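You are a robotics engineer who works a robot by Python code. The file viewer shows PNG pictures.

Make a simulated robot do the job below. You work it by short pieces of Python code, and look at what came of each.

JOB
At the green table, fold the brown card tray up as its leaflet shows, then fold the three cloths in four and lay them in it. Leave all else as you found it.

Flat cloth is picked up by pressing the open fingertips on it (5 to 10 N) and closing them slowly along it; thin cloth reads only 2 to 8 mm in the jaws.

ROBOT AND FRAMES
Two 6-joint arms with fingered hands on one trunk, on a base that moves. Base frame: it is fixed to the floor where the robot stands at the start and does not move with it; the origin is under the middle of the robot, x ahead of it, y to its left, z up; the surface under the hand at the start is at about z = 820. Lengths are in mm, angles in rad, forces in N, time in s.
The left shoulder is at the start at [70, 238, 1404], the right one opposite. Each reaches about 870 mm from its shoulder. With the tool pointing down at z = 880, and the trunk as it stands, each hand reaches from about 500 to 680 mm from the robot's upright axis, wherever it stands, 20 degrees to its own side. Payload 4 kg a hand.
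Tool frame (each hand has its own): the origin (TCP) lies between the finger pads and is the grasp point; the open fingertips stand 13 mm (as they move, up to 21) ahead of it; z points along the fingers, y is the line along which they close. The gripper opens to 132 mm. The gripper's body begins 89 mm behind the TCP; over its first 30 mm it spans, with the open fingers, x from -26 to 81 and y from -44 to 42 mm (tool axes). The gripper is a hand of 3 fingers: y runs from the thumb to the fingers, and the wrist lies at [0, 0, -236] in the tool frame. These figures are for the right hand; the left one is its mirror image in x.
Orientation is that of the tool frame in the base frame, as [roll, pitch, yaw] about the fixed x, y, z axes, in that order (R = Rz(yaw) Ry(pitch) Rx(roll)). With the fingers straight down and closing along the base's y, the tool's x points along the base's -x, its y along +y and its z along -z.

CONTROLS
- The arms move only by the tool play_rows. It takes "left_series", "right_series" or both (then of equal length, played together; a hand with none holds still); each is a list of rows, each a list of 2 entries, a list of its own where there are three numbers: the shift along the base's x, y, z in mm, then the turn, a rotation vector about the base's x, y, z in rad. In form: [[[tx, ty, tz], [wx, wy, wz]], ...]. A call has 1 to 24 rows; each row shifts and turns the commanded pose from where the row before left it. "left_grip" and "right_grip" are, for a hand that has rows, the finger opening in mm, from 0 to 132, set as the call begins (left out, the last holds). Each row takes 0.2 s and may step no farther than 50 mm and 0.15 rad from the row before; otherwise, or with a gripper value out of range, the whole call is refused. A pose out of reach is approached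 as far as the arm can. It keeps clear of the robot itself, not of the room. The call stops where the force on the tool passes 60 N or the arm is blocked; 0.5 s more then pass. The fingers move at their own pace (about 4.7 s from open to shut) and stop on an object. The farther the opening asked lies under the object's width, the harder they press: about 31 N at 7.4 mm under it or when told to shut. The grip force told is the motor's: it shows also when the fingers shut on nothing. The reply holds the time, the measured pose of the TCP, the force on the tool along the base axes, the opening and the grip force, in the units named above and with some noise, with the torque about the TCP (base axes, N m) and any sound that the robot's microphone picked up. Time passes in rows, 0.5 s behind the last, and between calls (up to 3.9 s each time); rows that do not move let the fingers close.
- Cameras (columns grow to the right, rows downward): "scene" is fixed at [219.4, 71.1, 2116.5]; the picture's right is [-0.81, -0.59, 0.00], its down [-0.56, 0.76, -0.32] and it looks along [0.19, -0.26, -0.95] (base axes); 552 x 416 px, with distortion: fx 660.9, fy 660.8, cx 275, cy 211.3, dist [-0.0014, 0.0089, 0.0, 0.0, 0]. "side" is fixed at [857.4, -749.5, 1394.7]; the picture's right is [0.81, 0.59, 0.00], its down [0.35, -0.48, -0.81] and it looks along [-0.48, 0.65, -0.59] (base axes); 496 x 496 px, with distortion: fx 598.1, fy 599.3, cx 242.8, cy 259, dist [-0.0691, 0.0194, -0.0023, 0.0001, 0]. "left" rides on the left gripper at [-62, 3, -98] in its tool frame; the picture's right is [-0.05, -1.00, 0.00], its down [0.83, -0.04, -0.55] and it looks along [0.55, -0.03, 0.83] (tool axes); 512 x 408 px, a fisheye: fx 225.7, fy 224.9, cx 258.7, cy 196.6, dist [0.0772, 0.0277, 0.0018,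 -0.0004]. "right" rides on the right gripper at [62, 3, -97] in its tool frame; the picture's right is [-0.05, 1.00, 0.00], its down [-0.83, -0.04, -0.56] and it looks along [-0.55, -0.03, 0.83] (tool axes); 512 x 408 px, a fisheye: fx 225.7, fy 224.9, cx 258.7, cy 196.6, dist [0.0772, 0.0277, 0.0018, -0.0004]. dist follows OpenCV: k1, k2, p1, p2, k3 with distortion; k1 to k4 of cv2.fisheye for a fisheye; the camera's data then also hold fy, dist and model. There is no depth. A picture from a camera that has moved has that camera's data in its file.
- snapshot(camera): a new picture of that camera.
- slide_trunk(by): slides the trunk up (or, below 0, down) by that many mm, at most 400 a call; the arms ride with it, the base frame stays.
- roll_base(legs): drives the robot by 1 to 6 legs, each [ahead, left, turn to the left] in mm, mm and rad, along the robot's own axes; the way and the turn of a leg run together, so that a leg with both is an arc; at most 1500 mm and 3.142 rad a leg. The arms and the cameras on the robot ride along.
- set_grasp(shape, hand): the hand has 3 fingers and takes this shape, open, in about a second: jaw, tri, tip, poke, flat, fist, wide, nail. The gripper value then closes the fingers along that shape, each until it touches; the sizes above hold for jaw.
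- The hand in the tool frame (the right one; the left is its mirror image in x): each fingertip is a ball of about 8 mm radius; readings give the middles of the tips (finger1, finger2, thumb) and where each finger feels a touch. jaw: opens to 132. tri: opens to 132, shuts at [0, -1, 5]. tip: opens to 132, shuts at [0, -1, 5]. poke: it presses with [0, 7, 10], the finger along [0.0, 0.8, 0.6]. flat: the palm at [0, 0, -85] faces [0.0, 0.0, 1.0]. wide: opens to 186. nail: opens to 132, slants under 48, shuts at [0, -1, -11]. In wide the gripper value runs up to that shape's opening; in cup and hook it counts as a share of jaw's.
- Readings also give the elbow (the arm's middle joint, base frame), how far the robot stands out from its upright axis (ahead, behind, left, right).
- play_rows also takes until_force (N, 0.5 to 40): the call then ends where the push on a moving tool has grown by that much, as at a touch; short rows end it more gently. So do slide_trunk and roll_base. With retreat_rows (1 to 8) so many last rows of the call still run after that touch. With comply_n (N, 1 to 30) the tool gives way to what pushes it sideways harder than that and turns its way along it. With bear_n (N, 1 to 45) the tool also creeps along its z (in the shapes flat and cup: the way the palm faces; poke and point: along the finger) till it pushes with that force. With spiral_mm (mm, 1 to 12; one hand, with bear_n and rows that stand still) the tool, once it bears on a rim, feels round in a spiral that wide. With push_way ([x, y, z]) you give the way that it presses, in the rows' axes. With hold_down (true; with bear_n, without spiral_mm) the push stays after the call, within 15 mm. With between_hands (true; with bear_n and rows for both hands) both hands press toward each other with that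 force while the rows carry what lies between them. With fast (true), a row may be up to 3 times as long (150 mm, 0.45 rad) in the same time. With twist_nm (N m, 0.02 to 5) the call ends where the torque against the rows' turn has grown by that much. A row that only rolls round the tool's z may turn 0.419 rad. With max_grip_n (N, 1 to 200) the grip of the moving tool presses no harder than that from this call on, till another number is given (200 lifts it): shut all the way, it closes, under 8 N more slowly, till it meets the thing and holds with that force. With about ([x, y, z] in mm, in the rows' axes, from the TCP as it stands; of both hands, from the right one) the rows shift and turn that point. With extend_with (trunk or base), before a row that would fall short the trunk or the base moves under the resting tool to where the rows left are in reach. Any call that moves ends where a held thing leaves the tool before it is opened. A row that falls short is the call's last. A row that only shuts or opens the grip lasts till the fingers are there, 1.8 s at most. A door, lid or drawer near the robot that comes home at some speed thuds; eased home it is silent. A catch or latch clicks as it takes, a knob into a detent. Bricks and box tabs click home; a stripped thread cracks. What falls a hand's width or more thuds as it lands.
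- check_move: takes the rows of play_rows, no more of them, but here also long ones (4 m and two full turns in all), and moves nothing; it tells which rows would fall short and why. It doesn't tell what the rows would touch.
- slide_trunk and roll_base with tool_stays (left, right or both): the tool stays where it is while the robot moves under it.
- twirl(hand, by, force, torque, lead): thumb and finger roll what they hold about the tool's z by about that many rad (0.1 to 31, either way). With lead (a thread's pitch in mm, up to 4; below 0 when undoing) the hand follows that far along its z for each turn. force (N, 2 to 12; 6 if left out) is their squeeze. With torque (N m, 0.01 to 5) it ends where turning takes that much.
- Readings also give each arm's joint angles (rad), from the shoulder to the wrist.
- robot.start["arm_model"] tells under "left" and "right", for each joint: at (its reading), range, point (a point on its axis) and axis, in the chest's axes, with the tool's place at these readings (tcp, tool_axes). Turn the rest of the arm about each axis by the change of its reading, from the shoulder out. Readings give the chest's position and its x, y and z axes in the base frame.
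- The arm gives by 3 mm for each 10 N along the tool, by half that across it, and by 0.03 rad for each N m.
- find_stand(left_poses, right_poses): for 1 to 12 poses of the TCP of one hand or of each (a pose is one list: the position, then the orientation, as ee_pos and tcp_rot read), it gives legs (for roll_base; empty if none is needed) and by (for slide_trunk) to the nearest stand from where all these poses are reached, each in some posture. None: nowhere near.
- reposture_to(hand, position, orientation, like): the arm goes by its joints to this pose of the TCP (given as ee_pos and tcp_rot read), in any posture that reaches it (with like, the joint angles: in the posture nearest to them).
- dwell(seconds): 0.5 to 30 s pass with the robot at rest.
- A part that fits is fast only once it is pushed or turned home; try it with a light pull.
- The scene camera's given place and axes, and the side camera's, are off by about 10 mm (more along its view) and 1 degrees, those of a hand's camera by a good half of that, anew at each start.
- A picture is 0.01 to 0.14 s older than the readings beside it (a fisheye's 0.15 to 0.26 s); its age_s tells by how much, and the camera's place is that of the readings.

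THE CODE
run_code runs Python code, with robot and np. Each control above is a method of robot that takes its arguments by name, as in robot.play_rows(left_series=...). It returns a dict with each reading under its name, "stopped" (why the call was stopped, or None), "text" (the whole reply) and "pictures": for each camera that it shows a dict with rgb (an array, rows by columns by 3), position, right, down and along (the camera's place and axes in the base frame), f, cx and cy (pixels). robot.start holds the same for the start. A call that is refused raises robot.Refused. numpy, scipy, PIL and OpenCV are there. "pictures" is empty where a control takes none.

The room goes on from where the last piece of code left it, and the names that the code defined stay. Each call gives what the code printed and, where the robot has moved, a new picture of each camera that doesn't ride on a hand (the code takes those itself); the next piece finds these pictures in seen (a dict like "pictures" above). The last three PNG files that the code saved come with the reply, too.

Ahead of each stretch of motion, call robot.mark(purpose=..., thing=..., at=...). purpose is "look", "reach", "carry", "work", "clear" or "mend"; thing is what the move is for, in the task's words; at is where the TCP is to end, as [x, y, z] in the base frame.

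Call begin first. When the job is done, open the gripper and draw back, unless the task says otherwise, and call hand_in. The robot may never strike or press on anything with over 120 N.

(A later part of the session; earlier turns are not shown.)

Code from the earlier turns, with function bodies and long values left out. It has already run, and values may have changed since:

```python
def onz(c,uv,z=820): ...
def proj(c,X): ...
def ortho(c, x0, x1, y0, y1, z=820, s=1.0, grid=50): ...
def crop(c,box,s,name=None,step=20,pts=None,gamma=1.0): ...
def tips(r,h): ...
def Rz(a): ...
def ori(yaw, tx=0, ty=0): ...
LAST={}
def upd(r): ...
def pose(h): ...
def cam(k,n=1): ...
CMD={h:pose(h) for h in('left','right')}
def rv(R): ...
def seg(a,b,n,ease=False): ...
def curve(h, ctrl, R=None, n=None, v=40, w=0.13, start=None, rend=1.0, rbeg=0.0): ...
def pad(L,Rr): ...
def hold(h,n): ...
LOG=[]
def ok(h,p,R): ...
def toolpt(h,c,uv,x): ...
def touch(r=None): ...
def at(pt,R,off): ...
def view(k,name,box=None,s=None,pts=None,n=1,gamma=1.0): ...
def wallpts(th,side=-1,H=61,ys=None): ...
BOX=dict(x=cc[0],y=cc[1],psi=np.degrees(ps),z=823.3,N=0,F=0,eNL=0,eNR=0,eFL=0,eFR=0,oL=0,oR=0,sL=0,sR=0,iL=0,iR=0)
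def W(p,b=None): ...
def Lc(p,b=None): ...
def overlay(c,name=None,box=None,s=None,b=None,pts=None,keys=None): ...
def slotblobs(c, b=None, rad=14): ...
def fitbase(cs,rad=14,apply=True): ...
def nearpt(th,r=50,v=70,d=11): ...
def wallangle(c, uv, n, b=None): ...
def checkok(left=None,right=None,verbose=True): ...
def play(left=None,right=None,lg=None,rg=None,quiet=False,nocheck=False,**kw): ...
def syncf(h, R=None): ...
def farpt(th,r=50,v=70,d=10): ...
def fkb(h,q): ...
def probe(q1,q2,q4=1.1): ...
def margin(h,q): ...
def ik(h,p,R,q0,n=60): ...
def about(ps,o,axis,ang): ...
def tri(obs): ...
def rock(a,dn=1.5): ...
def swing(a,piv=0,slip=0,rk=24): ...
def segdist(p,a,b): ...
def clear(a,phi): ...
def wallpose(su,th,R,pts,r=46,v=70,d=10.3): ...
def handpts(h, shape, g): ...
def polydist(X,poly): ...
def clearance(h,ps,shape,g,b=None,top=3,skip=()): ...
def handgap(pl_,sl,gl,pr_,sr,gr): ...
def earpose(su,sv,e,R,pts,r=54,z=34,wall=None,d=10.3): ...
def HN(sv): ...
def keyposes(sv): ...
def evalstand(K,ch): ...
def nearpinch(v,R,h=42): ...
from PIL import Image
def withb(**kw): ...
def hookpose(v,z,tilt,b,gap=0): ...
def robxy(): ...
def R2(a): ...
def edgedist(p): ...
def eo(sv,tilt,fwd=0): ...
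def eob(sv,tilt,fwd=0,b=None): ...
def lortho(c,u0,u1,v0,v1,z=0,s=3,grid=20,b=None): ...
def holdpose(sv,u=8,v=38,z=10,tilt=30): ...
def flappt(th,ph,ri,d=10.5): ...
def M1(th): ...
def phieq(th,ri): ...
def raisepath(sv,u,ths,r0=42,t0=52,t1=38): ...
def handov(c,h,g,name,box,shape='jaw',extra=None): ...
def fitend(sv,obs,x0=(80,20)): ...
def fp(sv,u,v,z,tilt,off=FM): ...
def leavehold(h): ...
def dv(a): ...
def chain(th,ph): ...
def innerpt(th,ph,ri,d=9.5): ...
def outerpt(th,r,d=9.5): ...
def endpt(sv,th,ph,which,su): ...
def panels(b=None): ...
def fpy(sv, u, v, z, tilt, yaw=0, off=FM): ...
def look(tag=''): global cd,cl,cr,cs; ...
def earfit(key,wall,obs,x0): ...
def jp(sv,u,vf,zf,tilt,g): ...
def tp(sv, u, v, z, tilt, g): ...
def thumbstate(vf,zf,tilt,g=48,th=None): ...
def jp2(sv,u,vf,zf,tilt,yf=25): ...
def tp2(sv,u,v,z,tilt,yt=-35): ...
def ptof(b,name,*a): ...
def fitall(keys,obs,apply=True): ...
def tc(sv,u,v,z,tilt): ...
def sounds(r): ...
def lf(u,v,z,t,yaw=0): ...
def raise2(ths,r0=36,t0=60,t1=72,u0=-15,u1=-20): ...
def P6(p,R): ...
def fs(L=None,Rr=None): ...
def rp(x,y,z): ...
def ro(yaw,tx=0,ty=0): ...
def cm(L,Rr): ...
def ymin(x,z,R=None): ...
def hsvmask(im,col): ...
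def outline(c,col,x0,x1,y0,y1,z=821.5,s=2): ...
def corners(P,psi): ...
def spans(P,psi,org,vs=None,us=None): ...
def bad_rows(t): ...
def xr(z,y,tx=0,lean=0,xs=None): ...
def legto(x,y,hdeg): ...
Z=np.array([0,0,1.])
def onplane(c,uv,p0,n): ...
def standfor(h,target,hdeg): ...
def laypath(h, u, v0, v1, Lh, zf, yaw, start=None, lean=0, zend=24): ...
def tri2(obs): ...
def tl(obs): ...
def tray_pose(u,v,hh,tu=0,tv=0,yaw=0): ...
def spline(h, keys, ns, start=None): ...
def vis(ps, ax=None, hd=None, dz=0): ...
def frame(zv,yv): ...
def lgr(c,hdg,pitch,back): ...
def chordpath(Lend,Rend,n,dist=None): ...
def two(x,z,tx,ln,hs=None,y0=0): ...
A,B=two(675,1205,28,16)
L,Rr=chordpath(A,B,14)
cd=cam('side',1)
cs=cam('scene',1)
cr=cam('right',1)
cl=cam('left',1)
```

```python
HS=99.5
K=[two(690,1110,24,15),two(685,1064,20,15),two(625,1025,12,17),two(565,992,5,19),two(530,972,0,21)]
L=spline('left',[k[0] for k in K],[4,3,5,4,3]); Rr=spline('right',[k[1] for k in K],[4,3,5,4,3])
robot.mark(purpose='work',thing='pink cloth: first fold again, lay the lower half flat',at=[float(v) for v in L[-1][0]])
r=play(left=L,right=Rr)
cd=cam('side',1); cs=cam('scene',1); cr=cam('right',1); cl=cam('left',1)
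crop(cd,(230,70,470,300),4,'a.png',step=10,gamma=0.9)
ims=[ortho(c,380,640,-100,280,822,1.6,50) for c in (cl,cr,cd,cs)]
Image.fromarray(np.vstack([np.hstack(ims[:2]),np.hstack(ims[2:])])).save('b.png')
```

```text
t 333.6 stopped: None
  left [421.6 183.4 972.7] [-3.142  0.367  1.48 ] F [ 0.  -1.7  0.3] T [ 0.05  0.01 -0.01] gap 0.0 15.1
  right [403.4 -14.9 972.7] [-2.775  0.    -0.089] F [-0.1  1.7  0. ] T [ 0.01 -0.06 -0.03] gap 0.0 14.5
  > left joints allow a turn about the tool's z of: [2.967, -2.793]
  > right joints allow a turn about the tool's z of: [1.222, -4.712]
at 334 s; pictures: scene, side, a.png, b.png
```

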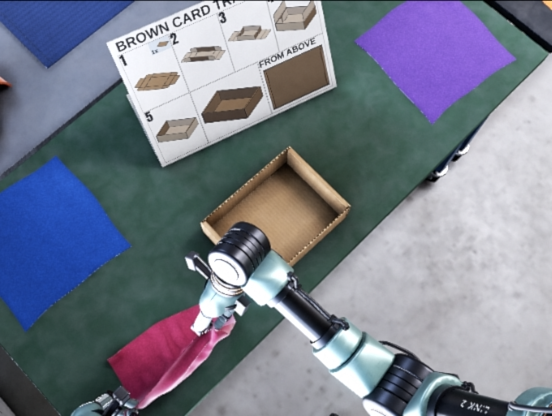

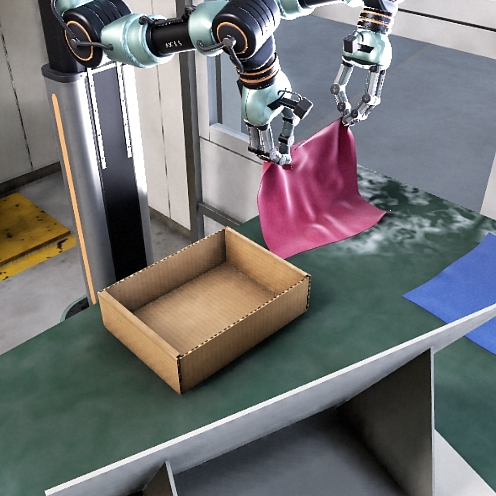

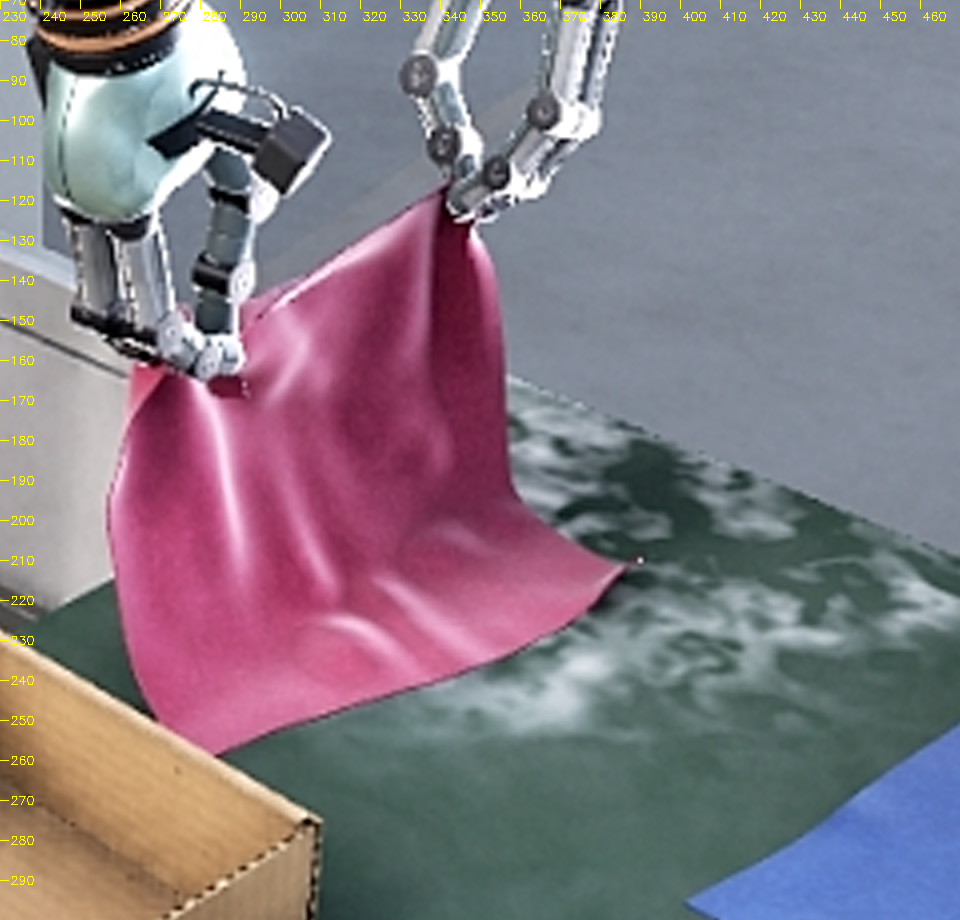

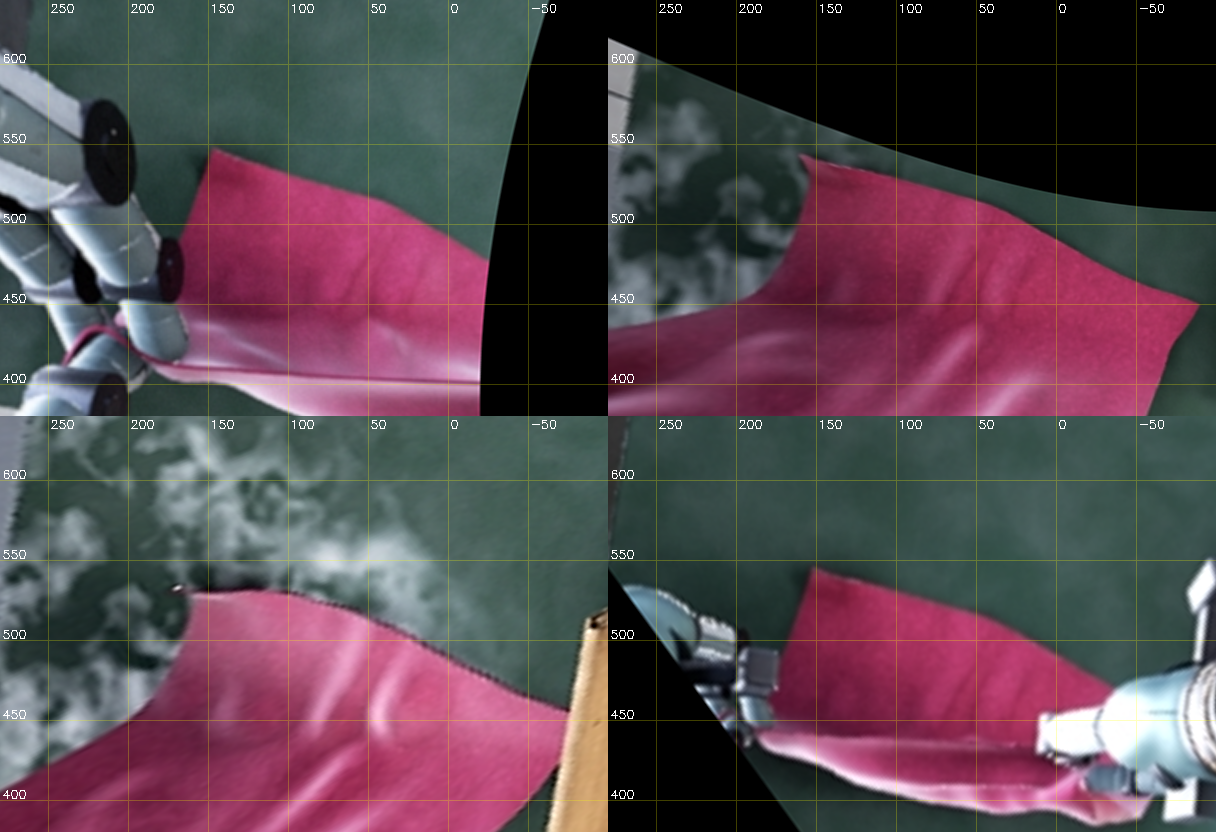

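```python
cl_=np.array([543,153.]); cr_=np.array([451,-88.])
ev=np.r_[(cl_-cr_)/np.linalg.norm(cl_-cr_),0]; eu=np.array([ev[1],-ev[0],0]); ps=np.arctan2(eu[1],eu[0]); print(np.degrees(ps))
EL=np.r_[cl_,0]-eu*25-ev*16+Z*848; ER=EL+eu*10-ev*198.3
def oo(yaw,tx,ty): return Rz(ps)@ori(yaw,tx,ty)
a,b=pose('left'),pose('right'); a=(a[0]-Z*45,a[1]); b=(b[0]-Z*45,b[1])
KL=[(EL-eu*48+Z*68,oo(-90,0,-22)),(EL-eu*14+Z*28,oo(-90,2,-22)),(EL,oo(-90,4,-22))]
KR=[(ER-eu*42+Z*62,oo(180,2,17)),(ER-eu*13+Z*26,oo(180,3,13)),(ER,oo(180,4,10))]
L=spline('left',KL,[4,3,3],start=a); Rr=spline('right',KR,[4,3,3],start=b)
print([round(float(np.linalg.norm(x[0]-y[0])),1) for x,y in zip(L,Rr)])
print(bad_rows(cm([(q[0]+Z*45,q[1]) for q in L],[(q[0]+Z*45,q[1]) for q in Rr])))
print([clearance('right',q,'jaw',24,BOX,1,('base',))[0] for q in Rr[-4:]], EL, ER)
```

```text
-20.89399281302663
[198.6, 198.4, 198.7, 199.0, 199.5, 199.0, 198.6, 198.6, 198.6, 198.6]
{'left': ([9, 10], 'the arm is stretched'), 'right': ([], '')}
[(36.0, 'table', 'f2d0'), (26.9, 'table', 'f2d0'), (17.4, 'table', 'f2d0'), (10.8, 'table', 'f2d0')] [513.938 146.968 848.   ] [452.558 -41.858 848.   ]
at 334 s; pictures: scene, side
```

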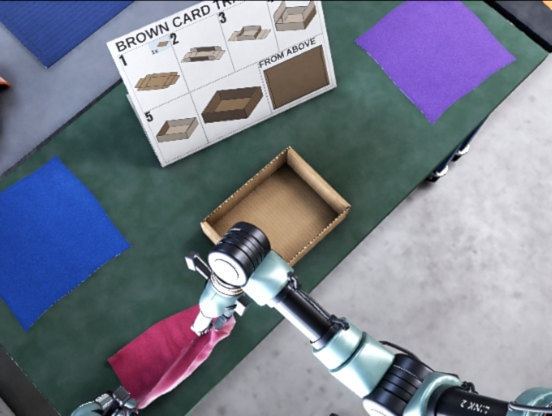

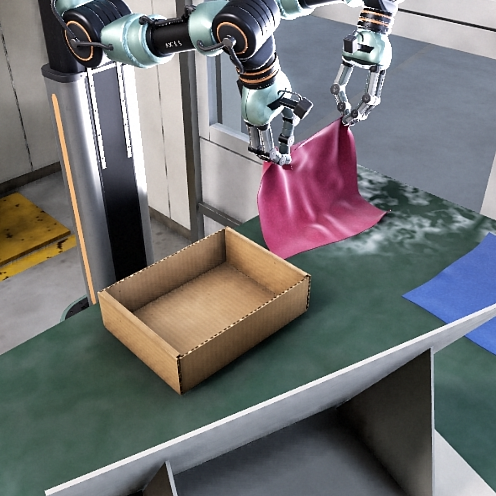

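```python
KL=[(EL-eu*48+Z*68,oo(-90,4,-22)),(EL-eu*14+Z*28,oo(-90,8,-22)),(EL,oo(-90,11,-21))]
a,b=pose('left'),pose('right'); a=(a[0]-Z*50,a[1]); b=(b[0]-Z*50,b[1])
L=spline('left',KL,[4,3,3],start=a); Rr=spline('right',KR,[4,3,3],start=b)
bb=bad_rows(cm([(q[0]+Z*50,q[1]) for q in L],[(q[0]+Z*50,q[1]) for q in Rr])); print(bb)
assert not bb['left'][0] and not bb['right'][0]
robot.mark(purpose='work',thing='pink cloth: first fold again, lay the upper half over',at=[float(v) for v in EL])
r=upd(robot.slide_trunk(by=-50)); LOG.append(r['text'])
for h in('left','right'): CMD[h]=(CMD[h][0]-Z*50,CMD[h][1])
L=spline('left',KL,[4,3,3]); Rr=spline('right',KR,[4,3,3])
r=play(left=L,right=Rr)
cd=cam('side',1); cs=cam('scene',1); cr=cam('right',1); cl=cam('left',1)
crop(cd,(210,100,450,300),4,'a.png',step=10,gamma=0.9)
ims=[ortho(c,320,600,-120,260,823,1.6,50) for c in (cl,cr,cd,cs)]
Image.fromarray(np.vstack([np.hstack(ims[:2]),np.hstack(ims[2:])])).save('b.png')
Image.fromarray(np.hstack([crop(cl,(80,0,420,320),2,step=20),crop(cr,(80,0,420,320),2,step=20)])).save('c.png')
```

```text
{'left': ([], ''), 'right': ([], '')}
t 337.2 stopped: None
  left [513.8 146.  848.2] [2.951 0.359 1.171] F [-0.4 -2.9  0.4] T [0.08 0.09 0.  ] gap 0.0 15.1
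  right [452.1 -43.  848.1] [-2.967 -0.063 -0.366] F [0.5 2.3 0.3] T [ 0.1  -0.09  0.  ] gap 0.0 15.4
  > left joints allow a turn about the tool's z of: [2.618, -3.142]
  > right joints allow a turn about the tool's z of: [1.047, -4.887]
at 338 s; pictures: scene, side, a.png, b.png, c.png
```

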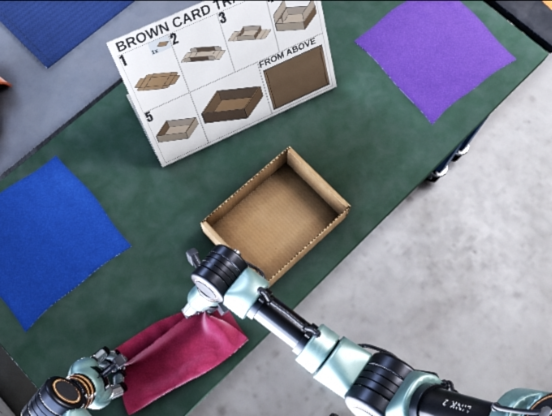

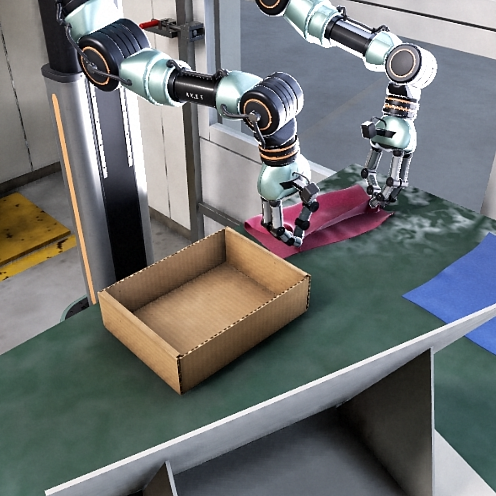

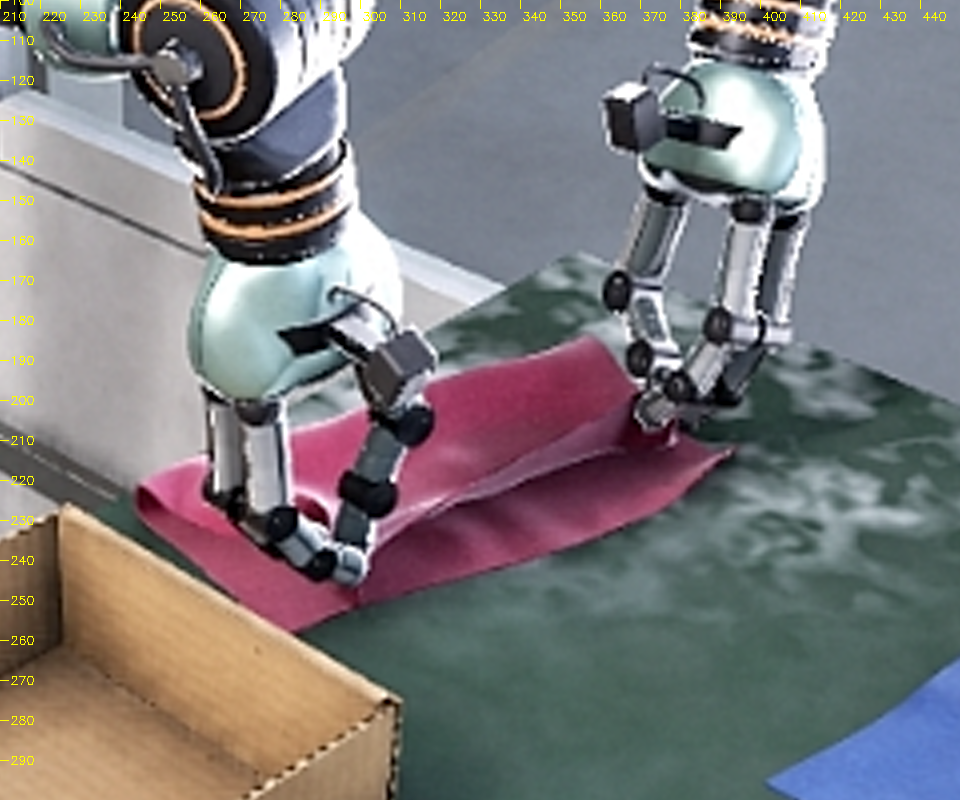

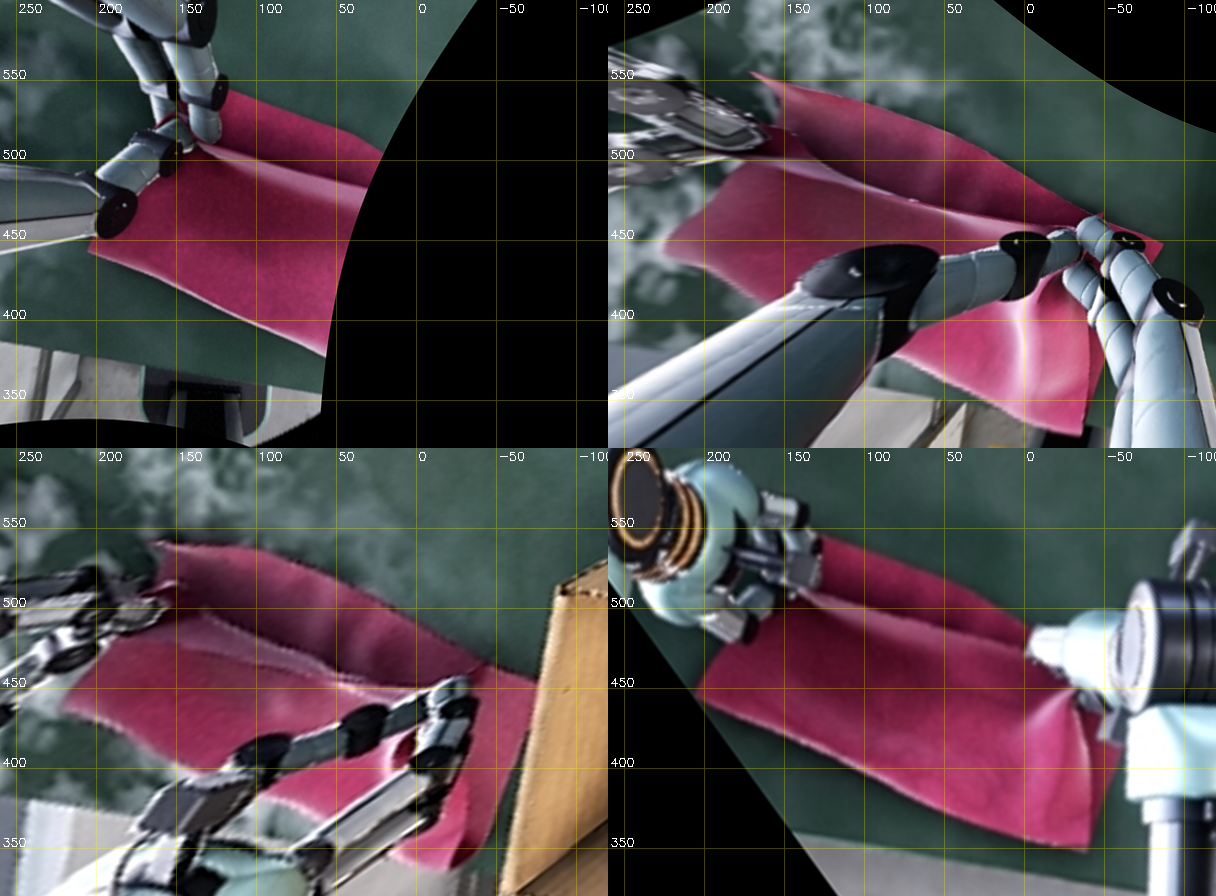

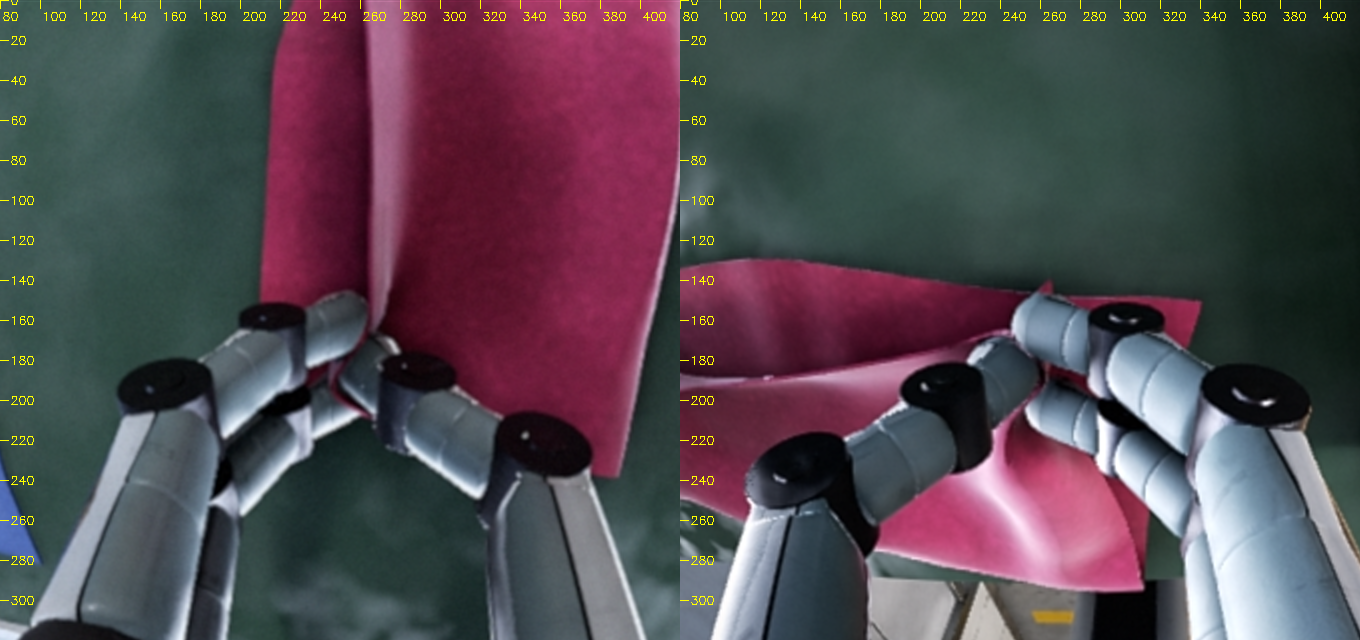

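```python
a,b=CMD['left'],CMD['right']
L=seg(a,(a[0]+eu*16+ev*2-Z*2,a[1]),5); Rr=seg(b,(b[0]+eu*3-ev*11-Z*4,b[1]),5)
xy,hd=robxy()
L+=curve('left',[L[-1][0]+Z*35+eu*8,rp(630,140,925)],ro(-90,4,-4),start=L[-1],n=6,rbeg=0.2)
pr=rp(575,-150,900)
Rr+=curve('right',[Rr[-1][0]+Z*40,pr],Rz(hd)@ori(180-28,0,0),start=Rr[-1],n=6,rbeg=0.2)
print([clearance('right',q,'jaw',36,BOX,1,('base',))[0] for q in Rr])
print(checkok(L,Rr))
```

```text
[(9.0, 'table', 'f2d0'), (8.2, 'table', 'f2d0'), (7.4, 'table', 'f2d0'), (6.6, 'table', 'f2d0'), (5.8, 'table', 'f2d0'), (15.7, 'table', 'f2d0'), (20.4, 'oL', 'f1p0'), (24.1, 'oL', 'f1m2'), (25.2, 'oL', 'f1m0'), (26.2, 'oL', 'f1m0'), (27.3, 'oL', 'f1d2')]
True
at 338 s; pictures: scene, side
```

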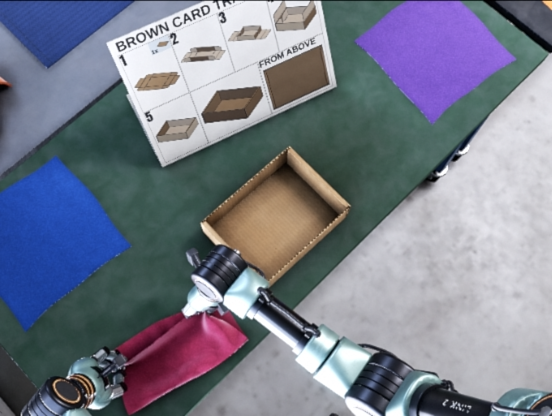

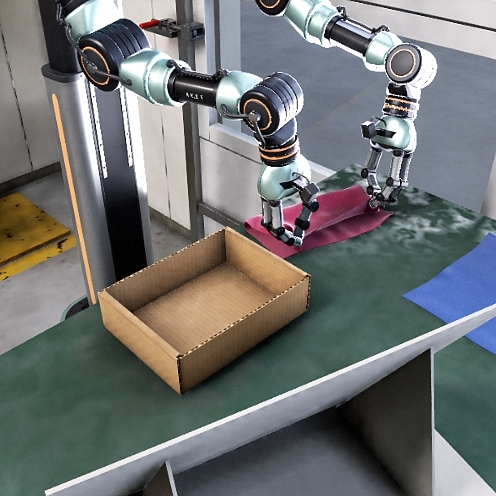

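```python
L=hold('left',1)+L; Rr=hold('right',1)+Rr
robot.mark(purpose='clear',thing='pink cloth: let the first fold go',at=[float(v) for v in pr])
r=play(left=L,right=Rr,lg=36,rg=38)
look()
crop(cd,(210,130,450,300),4,'a.png',step=10,gamma=0.9)
ims=[ortho(c,320,600,-120,260,823,1.6,50) for c in (cl,cr,cd,cs)]
Image.fromarray(np.vstack([np.hstack(ims[:2]),np.hstack(ims[2:])])).save('b.png')
Image.fromarray(np.hstack([crop(cl,(80,0,420,320),2,step=20),crop(cr,(40,60,380,380),2,step=20)])).save('c.png')
```

```text
t 341.2 stopped: None
  left [524.4 215.3 926.3] [3.072 0.072 1.478] F [ 0.1 -0.2  0.5] T [ 0.02  0.03 -0.01] gap 37.7 0.1
  right [444.4 -69.5 901.2] [ 3.142 -0.002 -0.571] F [-0.1  0.3  0.1] T [-0.05 -0.02 -0.01] gap 39.1 0.1
  > left joints allow a turn about the tool's z of: [2.967, -2.793]
  > right joints allow a turn about the tool's z of: [0.873, -5.061]
at 341 s; pictures: scene, side, a.png, b.png, c.png
```

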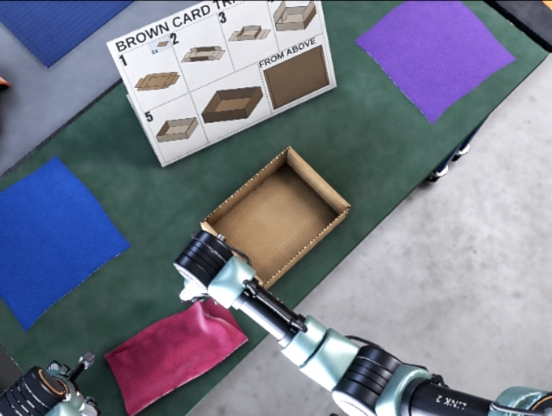

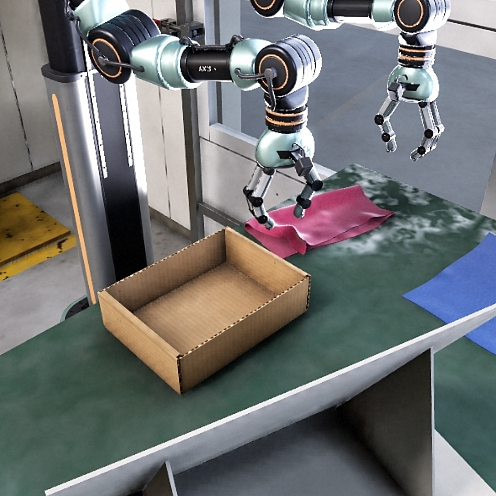

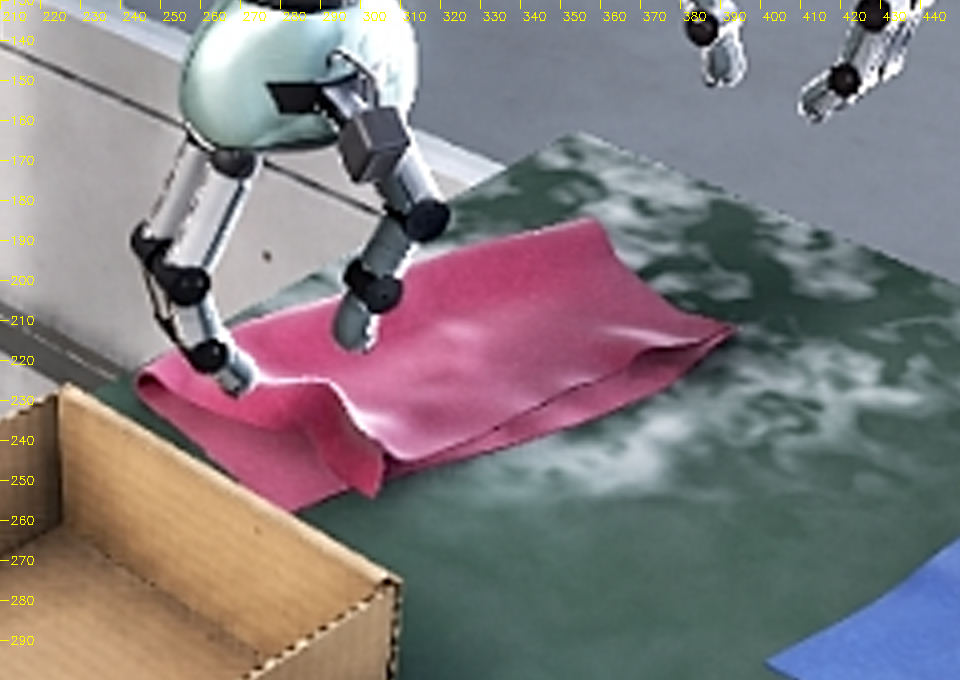

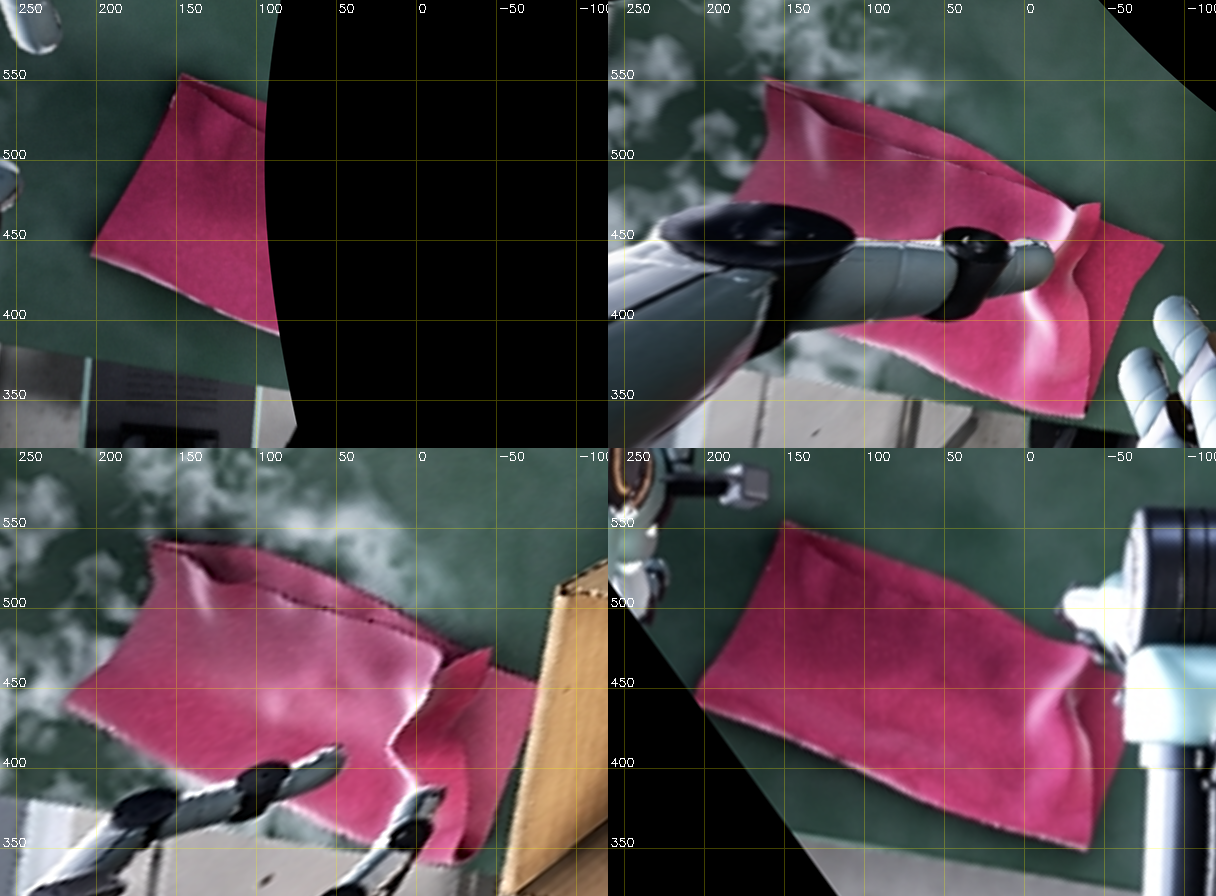

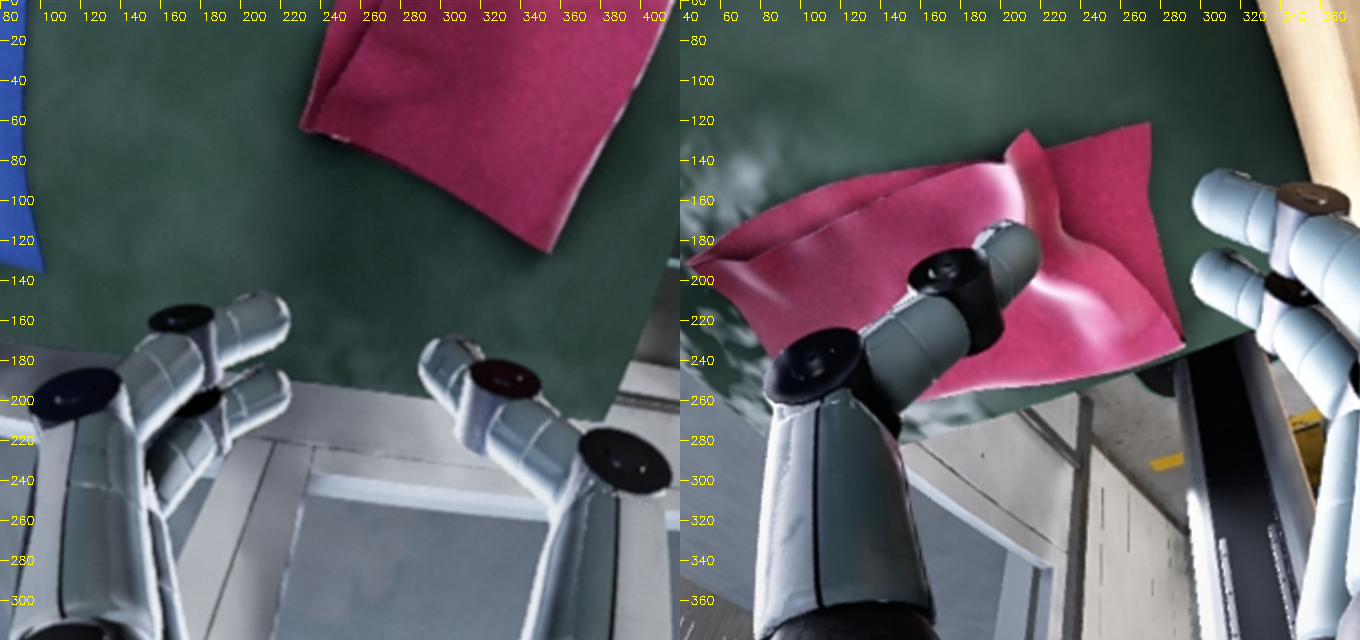

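```python
cd=cam('side',4); cr=cam('right',4); cs=cam('scene',4)
crop(cd,(235,205,335,270),11,'a.png',step=10,gamma=0.9)
crop(cr,(170,105,310,255),7,'b.png',step=10,gamma=0.9)
crop(cs,(170,280,260,365),11,'c.png',step=10,gamma=0.7)
print('corner',tri2([(cd,(304,254.3)),(cr,(214,124.5))]))
print('lower corner',np.round(onz(cr,(275.5,121.5),822)))
```

```text
corner (array([475., -47., 823.]), [array([-1.2,  0.1]), array([-2.4, -0.8])])
lower corner [[446. -88. 822.]]
at 341 s; pictures: a.png, b.png, c.png
```

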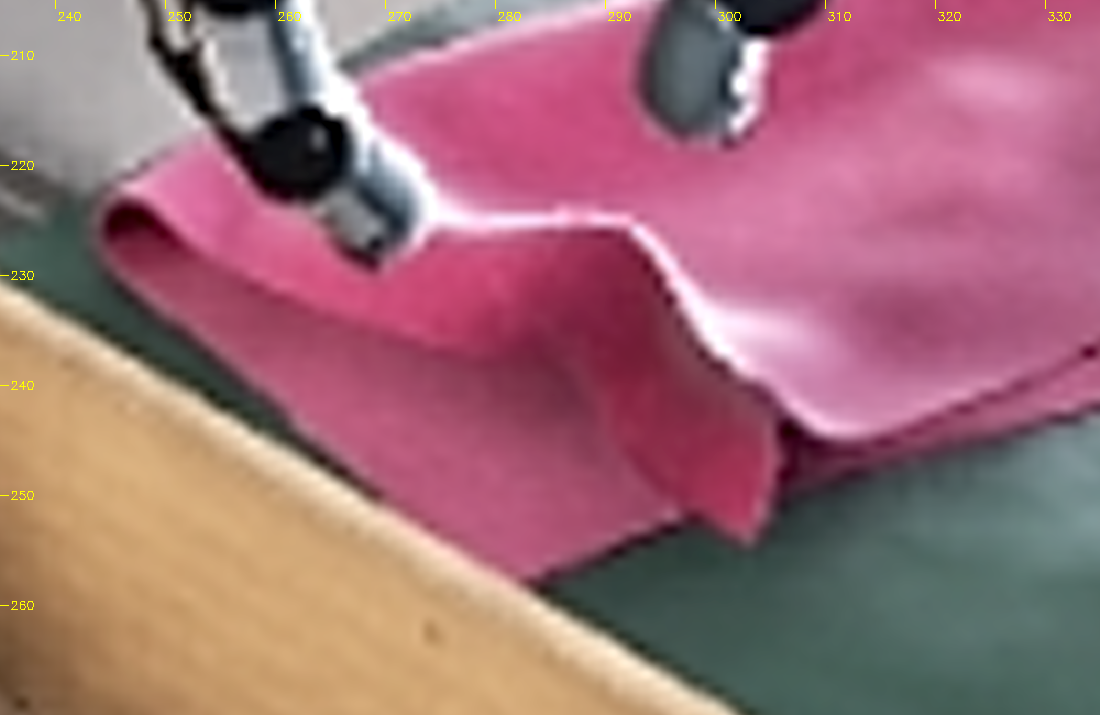

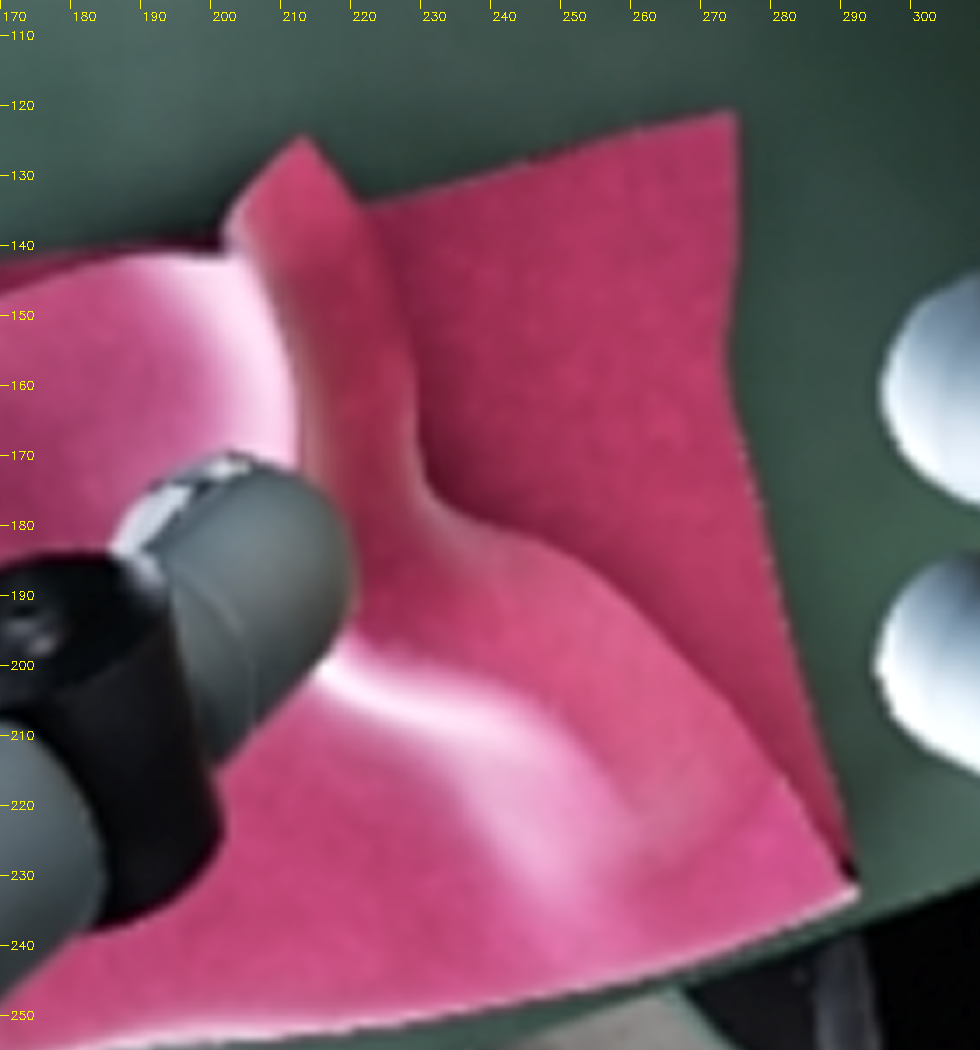

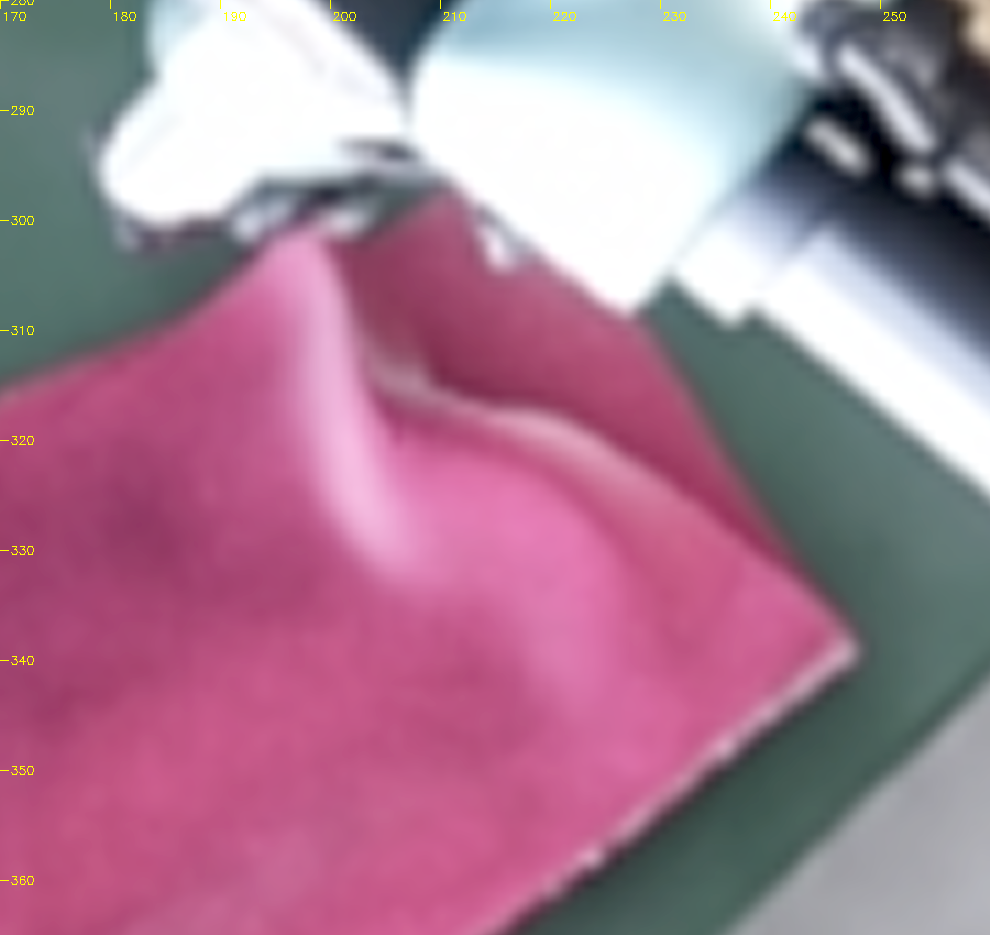

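```python
def match(c1,uv,c2,poly,n=80):
    poly=np.array(poly,float); best=None
    for i in range(len(poly)-1):
        for s in np.linspace(0,1,n):
            q=poly[i]*(1-s)+poly[i+1]*s; X=tri([(c1,uv),(c2,q)]); e=np.linalg.norm(np.asarray(proj(c1,X[None])).ravel()-np.array(uv))
            if best is None or e<best[0]: best=(e,X,q)
    return np.round(best[1]),round(best[0],1),np.round(best[2])
rs=[(199,301),(201,310),(202.5,320),(206,332)]; rr=[(203,139),(210,152),(213,168),(214,200)]
for uv in [(305.5,242),(300,237),(295,229),(291,225)]:
    print(uv,match(cd,uv,cs,rs),match(cd,uv,cr,rr))
for uv in [(222,135),(228,155),(229,170),(238,180),(255,187)]:
    print('edge',uv,match(cr,uv,cd,[(304,254),(297,251),(291,246),(288,238),(283,236),(275,236),(262,232),(250,225)]))
```

```text
(305.5, 242) (array([470., -39., 841.]), np.float64(1.8), array([199., 301.])) (array([473., -40., 843.]), np.float64(0.9), array([203., 139.]))
(300, 237) (array([460., -34., 845.]), np.float64(0.0), array([200., 305.])) (array([465., -42., 851.]), np.float64(0.0), array([209., 149.]))
(295, 229) (array([438., -14., 841.]), np.float64(0.0), array([203., 321.])) (array([450., -35., 857.]), np.float64(0.0), array([213., 174.]))
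(291, 225) (array([423.,  -3., 838.]), np.float64(0.0), array([206., 330.])) (array([431., -15., 847.]), np.float64(0.0), array([214., 198.]))
edge (222, 135) (array([463., -48., 827.]), np.float64(0.0), array([296., 250.]))
edge (228, 155) (array([447., -42., 828.]), np.float64(0.0), array([291., 245.]))
edge (229, 170) (array([439., -37., 835.]), np.float64(0.0), array([288., 238.]))
edge (238, 180) (array([427., -37., 835.]), np.float64(0.0), array([282., 236.]))
edge (255, 187) (array([413., -44., 835.]), np.float64(0.1), array([273., 235.]))
at 341 s; pictures: none, as the robot has not moved
```

```python
RS=oo(180,0,0)
F0=np.array([456,-37.5,0]); T0=F0+ev*27.5; T0[2]=837.5
K=[(T0-ev*15+Z*30,RS),(T0-ev*7+Z*13,RS),(T0,RS)]
Rr=spline('right',K,[3,2,2])
T1=T0-ev*19
print(bad_rows(cm(None,Rr+[(T0-Z*7,RS),(T1-Z*7,RS)])))
print([clearance('right',q,'jaw',39,BOX,1,('base','table'))[0] for q in Rr[:3]],clearance('right',(T1,RS),'jaw',77,BOX,2,('base',)))
xy,hd=robxy(); print(R2(-hd)@(T0[:2]-xy))
```

```text
{'left': ([], ''), 'right': ([], '')}
[(32.2, 'oL', 'f1m0'), (44.8, 'table', 'f1d0'), (34.5, 'table', 'f1d0')] [(4.5, 'table', 'f1d0'), (40.0, 'oL', 'f1m0')]
[590.909 -92.333]
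at 341 s; pictures: scene, side
```

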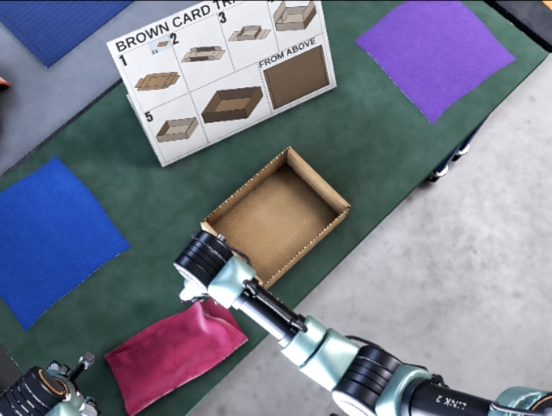

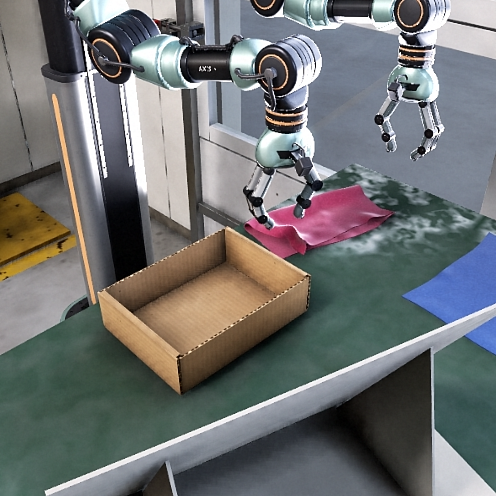

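```python
robot.mark(purpose='mend',thing='pink cloth: smooth out the tuck at its corner',at=[float(v) for v in T1])
r=play(right=Rr,quiet=True)
r=play(right=hold('right',2),bear_n=4)
print(np.round(tips(LAST,'right')))
cd=cam('side',2); cr=cam('right',2)
crop(cd,(235,185,355,275),9,'a.png',step=10,gamma=0.9)
crop(cr,(140,70,400,270),4,'b.png',step=10,gamma=0.9)
```

```text
t 344.1 stopped: None
  right [465.6 -13.2 836.1] [-3.14   0.004 -0.365] F [-0.1  0.5  3.2] T [-0.05  0.02  0.01] gap 39.3 0.1
  > right joints allow a turn about the tool's z of: [0.873, -4.887]
[[467. -42. 831.]
 [445. -35. 831.]
 [476.  14. 832.]]
at 344 s; pictures: scene, side, a.png, b.png
```

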